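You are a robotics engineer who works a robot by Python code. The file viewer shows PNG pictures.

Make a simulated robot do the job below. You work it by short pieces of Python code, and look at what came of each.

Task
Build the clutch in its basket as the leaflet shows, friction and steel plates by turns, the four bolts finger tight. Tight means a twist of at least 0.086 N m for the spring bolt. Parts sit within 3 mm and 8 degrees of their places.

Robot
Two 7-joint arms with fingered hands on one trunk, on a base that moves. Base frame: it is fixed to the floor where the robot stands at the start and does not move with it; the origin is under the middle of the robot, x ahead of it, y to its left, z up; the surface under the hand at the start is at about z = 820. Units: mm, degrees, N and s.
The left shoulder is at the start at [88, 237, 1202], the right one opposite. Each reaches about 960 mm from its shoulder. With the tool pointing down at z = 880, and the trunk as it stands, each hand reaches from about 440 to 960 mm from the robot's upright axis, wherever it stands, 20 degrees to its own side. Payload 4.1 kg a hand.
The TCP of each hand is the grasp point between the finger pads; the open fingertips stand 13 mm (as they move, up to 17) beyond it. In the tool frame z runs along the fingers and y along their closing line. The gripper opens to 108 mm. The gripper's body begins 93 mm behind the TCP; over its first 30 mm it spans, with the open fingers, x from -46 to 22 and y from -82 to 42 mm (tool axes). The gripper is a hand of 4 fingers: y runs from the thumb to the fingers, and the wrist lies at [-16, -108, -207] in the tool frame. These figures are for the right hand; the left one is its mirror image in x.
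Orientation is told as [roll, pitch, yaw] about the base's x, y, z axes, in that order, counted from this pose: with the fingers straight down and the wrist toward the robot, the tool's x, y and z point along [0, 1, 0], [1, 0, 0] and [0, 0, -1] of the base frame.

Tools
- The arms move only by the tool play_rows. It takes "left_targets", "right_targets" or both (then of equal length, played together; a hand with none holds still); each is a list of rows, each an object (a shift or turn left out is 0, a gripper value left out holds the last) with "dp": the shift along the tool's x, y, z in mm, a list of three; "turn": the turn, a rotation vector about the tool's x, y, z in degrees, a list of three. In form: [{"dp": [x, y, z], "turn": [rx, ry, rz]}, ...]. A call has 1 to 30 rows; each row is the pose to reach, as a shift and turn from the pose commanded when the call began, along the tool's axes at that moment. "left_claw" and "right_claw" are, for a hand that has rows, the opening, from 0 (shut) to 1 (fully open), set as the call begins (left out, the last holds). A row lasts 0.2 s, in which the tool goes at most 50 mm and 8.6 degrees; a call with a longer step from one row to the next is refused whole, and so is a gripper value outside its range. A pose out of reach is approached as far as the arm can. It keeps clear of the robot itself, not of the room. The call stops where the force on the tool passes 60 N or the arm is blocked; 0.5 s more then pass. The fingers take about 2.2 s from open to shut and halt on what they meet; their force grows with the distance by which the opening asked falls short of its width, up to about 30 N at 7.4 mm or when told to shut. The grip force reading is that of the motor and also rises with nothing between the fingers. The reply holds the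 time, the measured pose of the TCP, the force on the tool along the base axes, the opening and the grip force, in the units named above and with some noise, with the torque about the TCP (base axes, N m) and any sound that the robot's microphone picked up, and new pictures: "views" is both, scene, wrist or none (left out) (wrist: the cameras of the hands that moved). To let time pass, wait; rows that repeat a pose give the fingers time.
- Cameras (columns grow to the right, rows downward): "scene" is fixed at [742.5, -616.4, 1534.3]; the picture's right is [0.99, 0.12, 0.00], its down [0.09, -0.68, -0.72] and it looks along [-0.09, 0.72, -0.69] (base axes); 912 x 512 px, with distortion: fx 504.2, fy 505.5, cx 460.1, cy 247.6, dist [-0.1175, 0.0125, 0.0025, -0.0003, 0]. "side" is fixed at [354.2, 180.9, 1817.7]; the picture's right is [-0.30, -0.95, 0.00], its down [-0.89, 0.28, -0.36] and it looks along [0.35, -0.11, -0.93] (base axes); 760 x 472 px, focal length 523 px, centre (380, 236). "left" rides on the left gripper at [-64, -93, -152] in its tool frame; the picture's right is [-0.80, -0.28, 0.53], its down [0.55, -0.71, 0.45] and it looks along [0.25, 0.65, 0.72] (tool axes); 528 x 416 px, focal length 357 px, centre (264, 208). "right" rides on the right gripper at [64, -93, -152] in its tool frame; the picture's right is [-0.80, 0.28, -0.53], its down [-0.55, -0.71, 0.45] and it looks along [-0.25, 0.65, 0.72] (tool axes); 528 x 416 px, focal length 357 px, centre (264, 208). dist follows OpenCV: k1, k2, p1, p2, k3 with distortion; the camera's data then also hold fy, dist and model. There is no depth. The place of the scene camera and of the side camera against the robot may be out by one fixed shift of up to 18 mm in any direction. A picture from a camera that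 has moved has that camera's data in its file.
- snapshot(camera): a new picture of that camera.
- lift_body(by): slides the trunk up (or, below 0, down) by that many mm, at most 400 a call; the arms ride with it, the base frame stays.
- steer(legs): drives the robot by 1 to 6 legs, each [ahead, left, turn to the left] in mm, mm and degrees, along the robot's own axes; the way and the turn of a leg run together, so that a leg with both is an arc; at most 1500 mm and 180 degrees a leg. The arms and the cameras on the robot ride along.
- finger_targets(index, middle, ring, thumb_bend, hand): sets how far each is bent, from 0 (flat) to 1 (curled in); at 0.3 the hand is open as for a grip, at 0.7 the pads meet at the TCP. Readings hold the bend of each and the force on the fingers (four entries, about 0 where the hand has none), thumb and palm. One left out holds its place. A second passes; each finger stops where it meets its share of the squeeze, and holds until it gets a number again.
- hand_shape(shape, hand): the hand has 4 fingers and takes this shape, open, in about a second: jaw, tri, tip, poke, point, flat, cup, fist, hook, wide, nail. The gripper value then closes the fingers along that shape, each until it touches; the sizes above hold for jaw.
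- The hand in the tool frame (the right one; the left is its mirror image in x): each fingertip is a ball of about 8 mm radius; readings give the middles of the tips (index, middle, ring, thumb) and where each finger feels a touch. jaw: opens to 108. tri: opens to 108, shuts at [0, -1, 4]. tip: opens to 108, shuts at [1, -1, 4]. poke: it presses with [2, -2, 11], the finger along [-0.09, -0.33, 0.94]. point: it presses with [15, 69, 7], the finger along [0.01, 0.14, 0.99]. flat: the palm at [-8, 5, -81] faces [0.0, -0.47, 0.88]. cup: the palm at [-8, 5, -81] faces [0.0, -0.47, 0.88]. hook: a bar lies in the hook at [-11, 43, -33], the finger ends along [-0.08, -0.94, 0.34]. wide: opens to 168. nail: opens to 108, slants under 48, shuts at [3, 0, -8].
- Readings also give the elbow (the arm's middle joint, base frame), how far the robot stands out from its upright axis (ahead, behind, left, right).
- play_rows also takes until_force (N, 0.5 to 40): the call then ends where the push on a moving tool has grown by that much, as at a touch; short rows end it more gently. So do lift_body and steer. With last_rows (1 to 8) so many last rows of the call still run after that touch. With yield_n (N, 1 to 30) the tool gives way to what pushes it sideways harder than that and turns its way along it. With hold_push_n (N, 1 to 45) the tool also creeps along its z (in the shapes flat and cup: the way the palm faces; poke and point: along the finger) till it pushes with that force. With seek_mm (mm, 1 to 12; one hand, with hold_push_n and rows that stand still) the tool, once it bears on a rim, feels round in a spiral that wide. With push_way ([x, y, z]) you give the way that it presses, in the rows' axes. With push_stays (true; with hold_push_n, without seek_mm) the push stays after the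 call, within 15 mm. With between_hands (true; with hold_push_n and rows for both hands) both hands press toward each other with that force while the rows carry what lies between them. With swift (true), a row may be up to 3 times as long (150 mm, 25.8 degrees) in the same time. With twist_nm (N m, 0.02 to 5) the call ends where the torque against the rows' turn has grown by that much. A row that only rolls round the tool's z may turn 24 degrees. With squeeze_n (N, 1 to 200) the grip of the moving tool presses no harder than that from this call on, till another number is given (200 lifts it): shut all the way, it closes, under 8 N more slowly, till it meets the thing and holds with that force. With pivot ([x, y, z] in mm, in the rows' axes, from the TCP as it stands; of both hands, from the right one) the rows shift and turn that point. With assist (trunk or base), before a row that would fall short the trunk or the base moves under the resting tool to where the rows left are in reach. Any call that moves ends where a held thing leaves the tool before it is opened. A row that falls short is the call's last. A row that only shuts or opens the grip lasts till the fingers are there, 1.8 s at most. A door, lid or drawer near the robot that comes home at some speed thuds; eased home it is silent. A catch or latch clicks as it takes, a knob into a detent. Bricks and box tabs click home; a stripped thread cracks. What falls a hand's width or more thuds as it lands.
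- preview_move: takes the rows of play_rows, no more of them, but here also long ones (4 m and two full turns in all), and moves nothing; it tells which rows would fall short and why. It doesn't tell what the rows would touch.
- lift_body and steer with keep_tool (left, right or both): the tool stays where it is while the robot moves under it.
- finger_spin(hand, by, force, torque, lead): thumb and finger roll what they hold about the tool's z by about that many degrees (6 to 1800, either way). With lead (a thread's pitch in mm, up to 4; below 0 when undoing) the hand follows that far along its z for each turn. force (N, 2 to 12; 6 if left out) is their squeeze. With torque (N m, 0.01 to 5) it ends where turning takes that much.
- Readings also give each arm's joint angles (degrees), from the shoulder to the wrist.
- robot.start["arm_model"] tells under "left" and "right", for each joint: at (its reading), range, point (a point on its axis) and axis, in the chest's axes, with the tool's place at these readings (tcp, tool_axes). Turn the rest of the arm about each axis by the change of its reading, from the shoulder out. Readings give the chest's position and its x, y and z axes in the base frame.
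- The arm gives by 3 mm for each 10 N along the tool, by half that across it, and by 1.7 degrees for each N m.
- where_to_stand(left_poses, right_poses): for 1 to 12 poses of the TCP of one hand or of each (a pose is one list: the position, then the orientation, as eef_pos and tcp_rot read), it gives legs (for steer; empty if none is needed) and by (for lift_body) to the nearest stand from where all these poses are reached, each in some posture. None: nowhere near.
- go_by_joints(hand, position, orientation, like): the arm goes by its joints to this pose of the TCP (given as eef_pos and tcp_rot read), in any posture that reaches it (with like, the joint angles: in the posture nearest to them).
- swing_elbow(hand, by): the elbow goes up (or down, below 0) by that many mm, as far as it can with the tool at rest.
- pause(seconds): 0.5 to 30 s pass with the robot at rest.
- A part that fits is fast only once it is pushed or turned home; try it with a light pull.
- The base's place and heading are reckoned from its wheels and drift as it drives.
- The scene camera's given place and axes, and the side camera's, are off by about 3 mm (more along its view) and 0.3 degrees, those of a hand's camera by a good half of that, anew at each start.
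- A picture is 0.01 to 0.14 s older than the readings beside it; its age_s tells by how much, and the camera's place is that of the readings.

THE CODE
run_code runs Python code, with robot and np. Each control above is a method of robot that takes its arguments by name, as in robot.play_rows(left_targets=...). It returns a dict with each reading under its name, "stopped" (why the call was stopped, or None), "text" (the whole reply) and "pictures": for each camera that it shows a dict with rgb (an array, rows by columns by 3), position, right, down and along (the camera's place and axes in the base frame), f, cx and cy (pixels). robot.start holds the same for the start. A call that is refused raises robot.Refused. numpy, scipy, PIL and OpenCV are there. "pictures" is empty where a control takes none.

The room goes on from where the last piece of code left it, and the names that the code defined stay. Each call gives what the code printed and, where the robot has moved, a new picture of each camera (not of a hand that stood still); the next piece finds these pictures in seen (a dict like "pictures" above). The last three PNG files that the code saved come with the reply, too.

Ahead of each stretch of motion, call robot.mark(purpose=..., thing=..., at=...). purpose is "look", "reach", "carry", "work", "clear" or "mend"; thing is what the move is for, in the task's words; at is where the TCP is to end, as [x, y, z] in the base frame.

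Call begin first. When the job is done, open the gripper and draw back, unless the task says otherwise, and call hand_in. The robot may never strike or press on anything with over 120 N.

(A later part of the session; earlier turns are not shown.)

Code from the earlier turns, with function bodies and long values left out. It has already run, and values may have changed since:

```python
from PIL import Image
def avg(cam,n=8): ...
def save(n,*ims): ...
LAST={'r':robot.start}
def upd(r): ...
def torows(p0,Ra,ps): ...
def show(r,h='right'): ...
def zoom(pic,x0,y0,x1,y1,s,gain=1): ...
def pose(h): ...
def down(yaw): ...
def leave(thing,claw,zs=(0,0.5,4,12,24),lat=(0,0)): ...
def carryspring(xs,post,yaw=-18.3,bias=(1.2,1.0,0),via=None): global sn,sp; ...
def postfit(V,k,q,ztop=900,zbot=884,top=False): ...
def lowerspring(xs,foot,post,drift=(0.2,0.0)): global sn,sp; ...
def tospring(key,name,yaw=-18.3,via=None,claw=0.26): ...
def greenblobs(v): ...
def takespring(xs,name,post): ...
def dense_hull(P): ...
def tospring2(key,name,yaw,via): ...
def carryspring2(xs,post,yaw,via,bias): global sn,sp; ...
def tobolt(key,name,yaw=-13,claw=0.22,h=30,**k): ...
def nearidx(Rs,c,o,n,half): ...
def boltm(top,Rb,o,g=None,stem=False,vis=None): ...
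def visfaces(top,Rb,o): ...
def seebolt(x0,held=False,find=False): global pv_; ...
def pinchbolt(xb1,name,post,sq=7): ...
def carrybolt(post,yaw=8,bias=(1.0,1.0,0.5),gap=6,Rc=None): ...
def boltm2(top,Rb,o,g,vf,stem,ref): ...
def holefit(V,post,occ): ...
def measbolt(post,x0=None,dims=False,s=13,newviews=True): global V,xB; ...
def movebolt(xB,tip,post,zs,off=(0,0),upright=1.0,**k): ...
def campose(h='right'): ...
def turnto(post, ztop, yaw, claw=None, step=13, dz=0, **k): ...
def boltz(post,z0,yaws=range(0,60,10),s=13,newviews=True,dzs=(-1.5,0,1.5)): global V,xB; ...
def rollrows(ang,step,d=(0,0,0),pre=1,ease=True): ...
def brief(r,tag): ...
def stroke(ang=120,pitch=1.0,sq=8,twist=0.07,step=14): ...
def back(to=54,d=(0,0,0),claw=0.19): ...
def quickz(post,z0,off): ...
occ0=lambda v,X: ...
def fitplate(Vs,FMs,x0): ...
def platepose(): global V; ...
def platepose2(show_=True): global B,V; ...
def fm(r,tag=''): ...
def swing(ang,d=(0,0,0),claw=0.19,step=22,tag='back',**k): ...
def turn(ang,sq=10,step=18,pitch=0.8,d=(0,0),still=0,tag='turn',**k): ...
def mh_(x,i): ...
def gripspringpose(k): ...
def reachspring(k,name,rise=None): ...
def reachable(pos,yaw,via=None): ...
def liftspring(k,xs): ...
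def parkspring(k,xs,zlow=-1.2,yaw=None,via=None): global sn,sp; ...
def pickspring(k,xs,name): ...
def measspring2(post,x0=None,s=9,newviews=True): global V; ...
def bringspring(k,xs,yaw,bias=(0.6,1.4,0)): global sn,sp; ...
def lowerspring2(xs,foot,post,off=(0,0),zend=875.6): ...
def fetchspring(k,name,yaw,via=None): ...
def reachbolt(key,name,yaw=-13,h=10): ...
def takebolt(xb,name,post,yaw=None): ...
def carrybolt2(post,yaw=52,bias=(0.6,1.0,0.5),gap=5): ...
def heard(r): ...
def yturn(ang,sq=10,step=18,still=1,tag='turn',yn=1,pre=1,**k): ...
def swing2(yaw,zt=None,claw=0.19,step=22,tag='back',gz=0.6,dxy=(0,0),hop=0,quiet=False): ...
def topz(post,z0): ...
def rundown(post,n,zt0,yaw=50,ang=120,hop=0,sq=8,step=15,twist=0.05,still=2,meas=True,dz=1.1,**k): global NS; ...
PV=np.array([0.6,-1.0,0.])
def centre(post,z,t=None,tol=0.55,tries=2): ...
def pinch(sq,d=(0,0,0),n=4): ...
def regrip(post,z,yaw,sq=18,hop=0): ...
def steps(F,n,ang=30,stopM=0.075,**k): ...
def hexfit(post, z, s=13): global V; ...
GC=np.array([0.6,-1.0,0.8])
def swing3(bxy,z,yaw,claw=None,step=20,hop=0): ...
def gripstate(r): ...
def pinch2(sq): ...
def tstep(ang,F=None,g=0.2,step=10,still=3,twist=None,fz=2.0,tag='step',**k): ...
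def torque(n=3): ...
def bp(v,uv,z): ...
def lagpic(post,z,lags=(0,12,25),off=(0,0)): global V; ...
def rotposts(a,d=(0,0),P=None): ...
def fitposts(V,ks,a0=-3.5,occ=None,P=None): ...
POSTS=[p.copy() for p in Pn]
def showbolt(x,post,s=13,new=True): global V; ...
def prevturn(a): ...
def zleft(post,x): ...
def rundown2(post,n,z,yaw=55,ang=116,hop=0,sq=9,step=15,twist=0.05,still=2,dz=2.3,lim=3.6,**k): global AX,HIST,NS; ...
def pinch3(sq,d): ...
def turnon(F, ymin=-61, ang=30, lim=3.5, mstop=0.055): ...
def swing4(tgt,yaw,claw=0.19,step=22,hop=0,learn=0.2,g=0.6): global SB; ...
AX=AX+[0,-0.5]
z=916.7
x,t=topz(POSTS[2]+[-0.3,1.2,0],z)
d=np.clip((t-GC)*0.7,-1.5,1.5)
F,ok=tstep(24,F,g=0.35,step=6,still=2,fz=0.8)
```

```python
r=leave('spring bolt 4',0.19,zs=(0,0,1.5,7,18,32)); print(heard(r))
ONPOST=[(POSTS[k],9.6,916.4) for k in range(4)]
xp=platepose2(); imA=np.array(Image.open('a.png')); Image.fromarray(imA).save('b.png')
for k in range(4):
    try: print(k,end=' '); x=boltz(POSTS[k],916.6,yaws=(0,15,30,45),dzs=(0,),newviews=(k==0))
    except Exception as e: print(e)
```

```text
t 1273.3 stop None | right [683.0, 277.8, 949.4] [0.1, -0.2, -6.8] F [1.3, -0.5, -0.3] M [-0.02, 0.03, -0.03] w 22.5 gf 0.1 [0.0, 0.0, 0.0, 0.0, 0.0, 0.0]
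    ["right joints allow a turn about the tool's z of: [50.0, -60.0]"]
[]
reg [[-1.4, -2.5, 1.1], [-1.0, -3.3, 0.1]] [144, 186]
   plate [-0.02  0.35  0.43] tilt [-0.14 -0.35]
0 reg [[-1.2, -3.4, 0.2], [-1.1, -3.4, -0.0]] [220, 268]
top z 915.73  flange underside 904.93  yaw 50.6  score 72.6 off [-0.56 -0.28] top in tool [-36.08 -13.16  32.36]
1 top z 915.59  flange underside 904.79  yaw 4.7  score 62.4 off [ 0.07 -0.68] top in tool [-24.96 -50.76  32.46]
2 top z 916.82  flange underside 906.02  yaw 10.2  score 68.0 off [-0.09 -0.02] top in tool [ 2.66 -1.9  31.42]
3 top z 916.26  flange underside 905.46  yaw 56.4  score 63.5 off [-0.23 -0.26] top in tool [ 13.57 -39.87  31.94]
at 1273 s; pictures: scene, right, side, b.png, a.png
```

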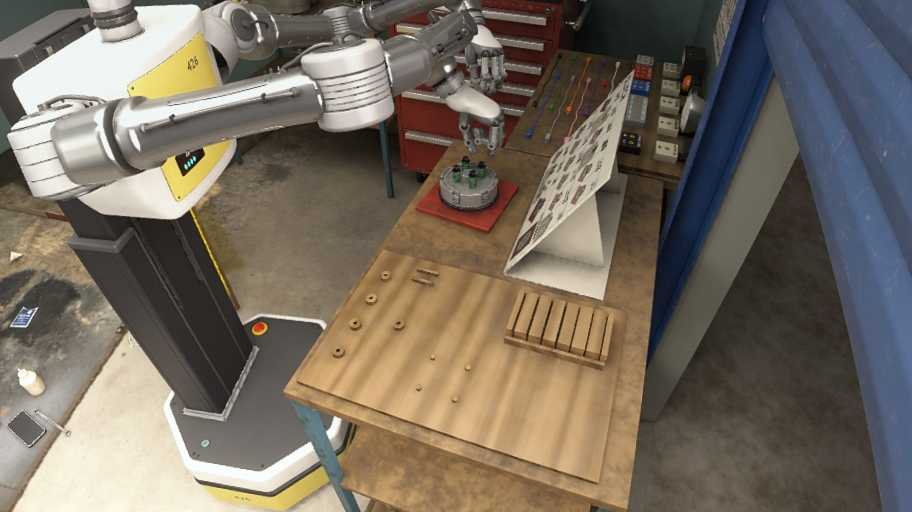

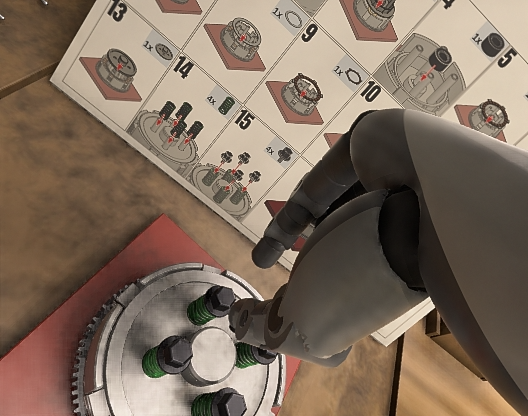

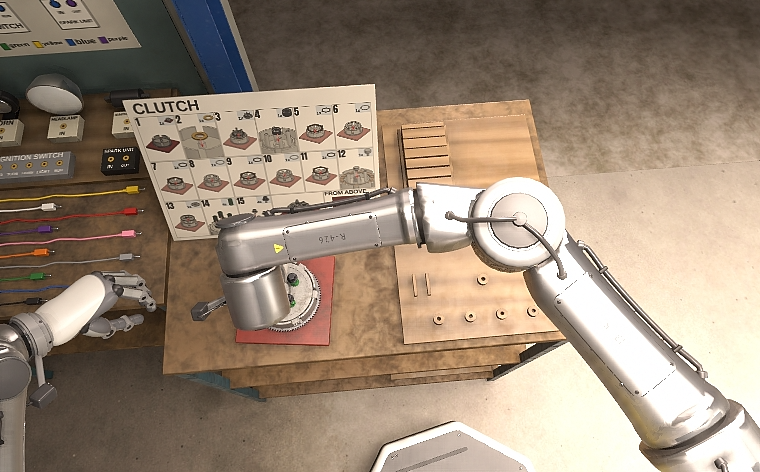

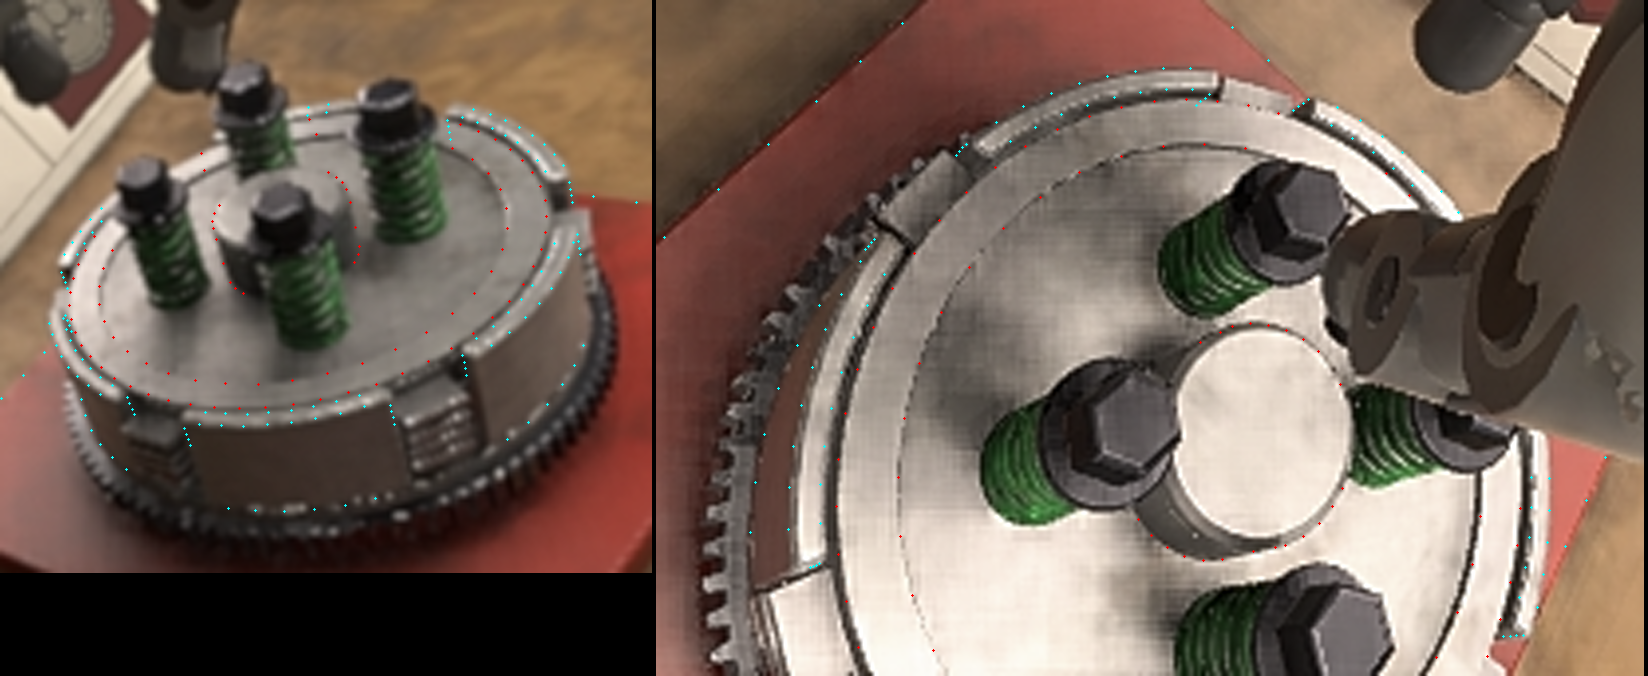

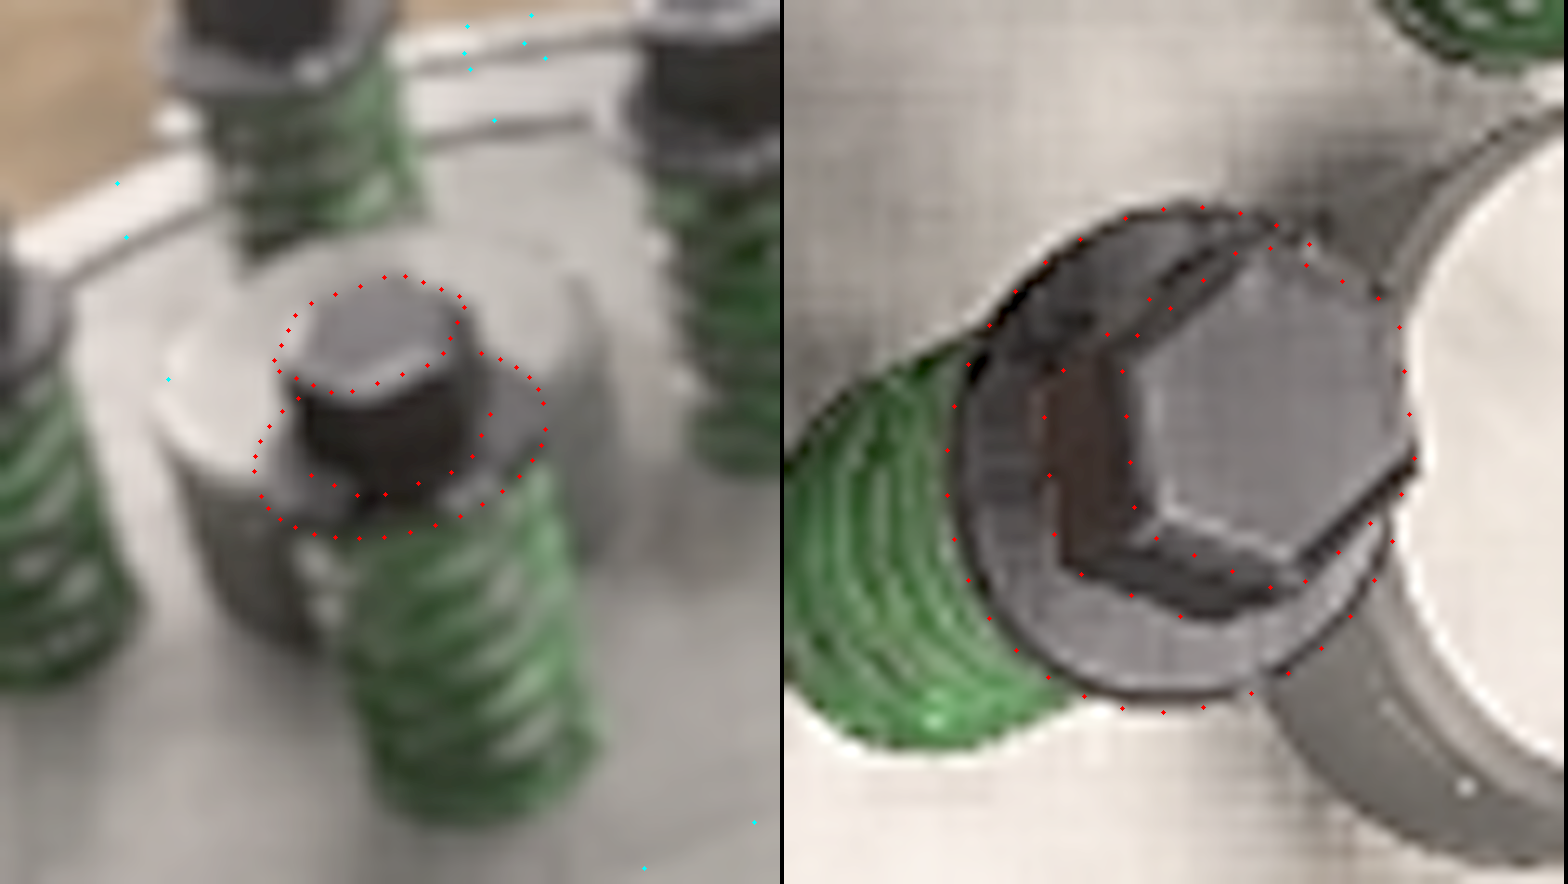

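```python
pR,RR=pose('right'); pl,RL=pose('left')
tR=pR+[-110,-170,70]; tL=pl+[-90,10,40]
f=np.array([.05,.16,.32,.5,.68,.84,.95,1.0]); fz=np.array([.22,.46,.66,.8,.9,.96,.99,1.0])
rowsR=torows(pR,RR,[(pR+(tR-pR)*[a,a,b],RR) for a,b in zip(f,fz)]); rowsL=torows(pl,RL,[(pl+(tL-pl)*a,RL) for a in f])
t=robot.preview_move(right_targets=rowsR,left_targets=rowsL)['text']; print(t[:400])
assert t.startswith('every')
robot.mark(purpose='clear',thing='clutch',at=tR.round(1).tolist())
r=upd(robot.play_rows(right_targets=rowsR,left_targets=rowsL,right_claw=1.0,left_claw=1.0,squeeze_n=200)); show(r,'right'); show(r,'left'); print(heard(r))
S_=avg('side',8); C_=avg('scene',8); L_=avg('left',6)
save('a.png',zoom(S_,225,240,345,355,6,1.1),zoom(C_,405,135,535,245,6,1.2))
```

```text
every row is in reach
left fingertips at the last pose, as now bent (base frame): [[573.0, 476.0, 1023.0], [587.0, 488.0, 1019.0], [601.0, 499.0, 1021.0], [562.0, 502.0, 1016.0]]
right fingertips at the last pose, as now bent (base frame): [[591.0, 105.0, 1016.0], [568.0, 99.0, 1071.0], [562.0, 82.0, 1080.0], [554.0, 109.0, 1017.0]]
t 1275.3 stop None | right [572.2, 108.1, 1019.2] [0.2, -0.3, -6.8] F [0.3, -0.3, -0.8] M [0.01, 0.02, 0.03] w 102.4 gf 0.1 [0.0, 0.1, 0.1, 0.0, 0.1, 0.0]
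    ["left joints allow a turn about the tool's z of: [160.0, -170.0]", "right joints allow a turn about the tool's z of: [310.0, -70.0]"]
t 1275.3 stop None | left [569.5, 494.4, 1022.4] [-9.9, -14.0, -48.3] F [-0.6, 0.0, 0.7] M [-0.02, 0.0, 0.0] w 103.4 gf 0.1 [0.1, 0.0, 0.1, 0.1, 0.0, 0.0]
    ["left joints allow a turn about the tool's z of: [160.0, -170.0]", "right joints allow a turn about the tool's z of: [310.0, -70.0]"]
[]
at 1275 s; pictures: scene, right, left, side, a.png
```

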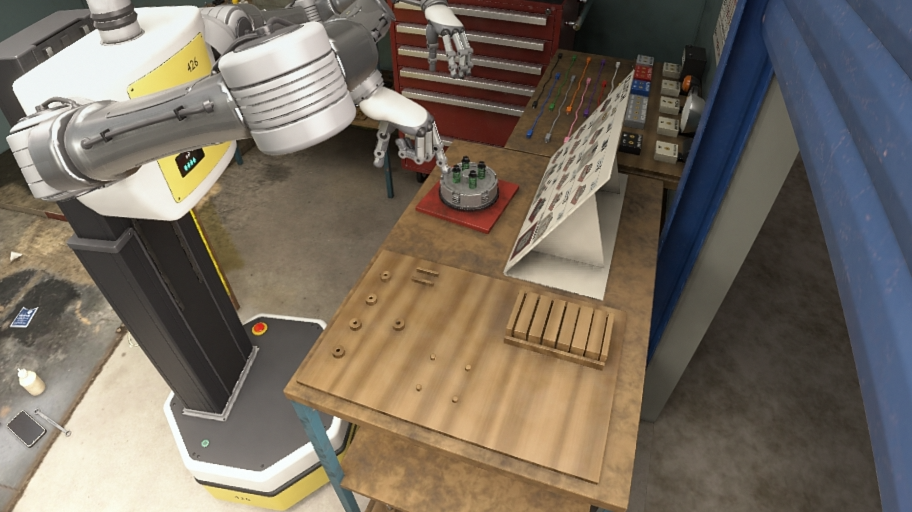

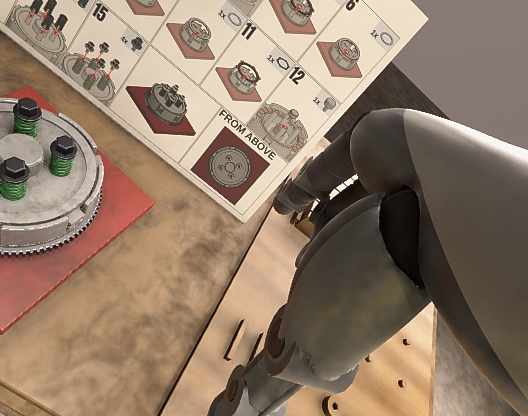

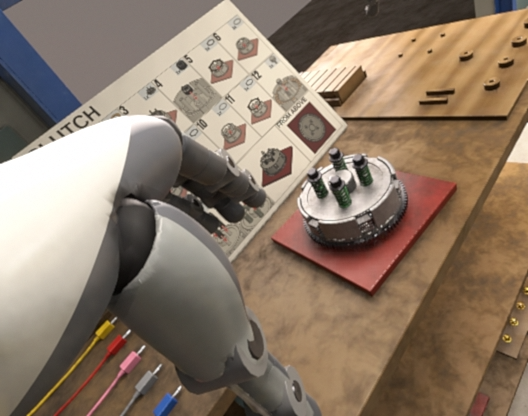

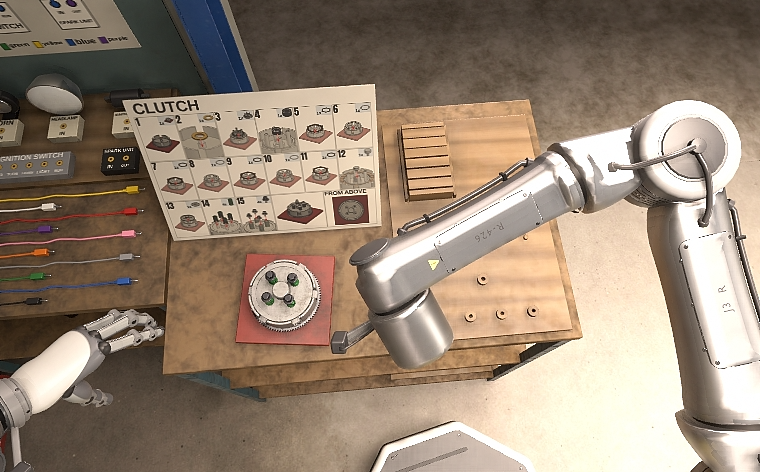

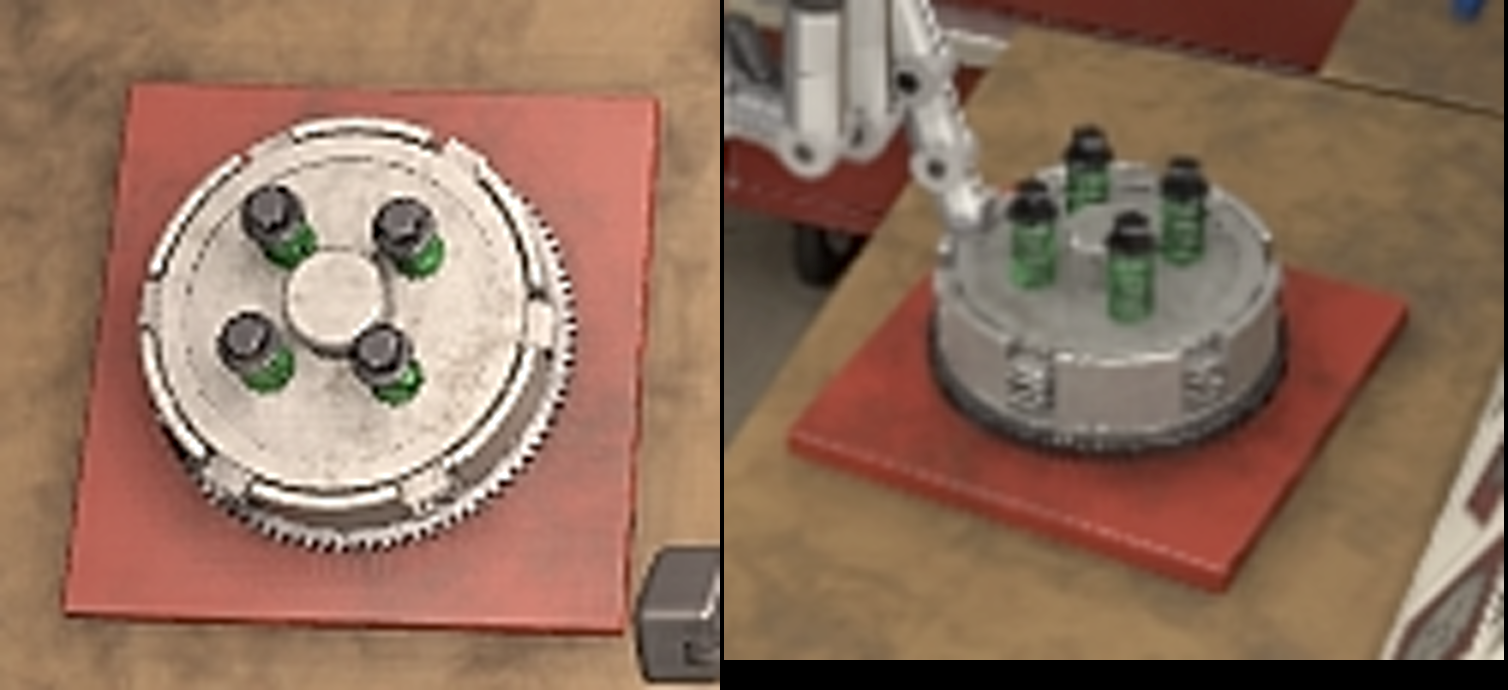

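Request:
hand_in()

```text
Handed in.
```

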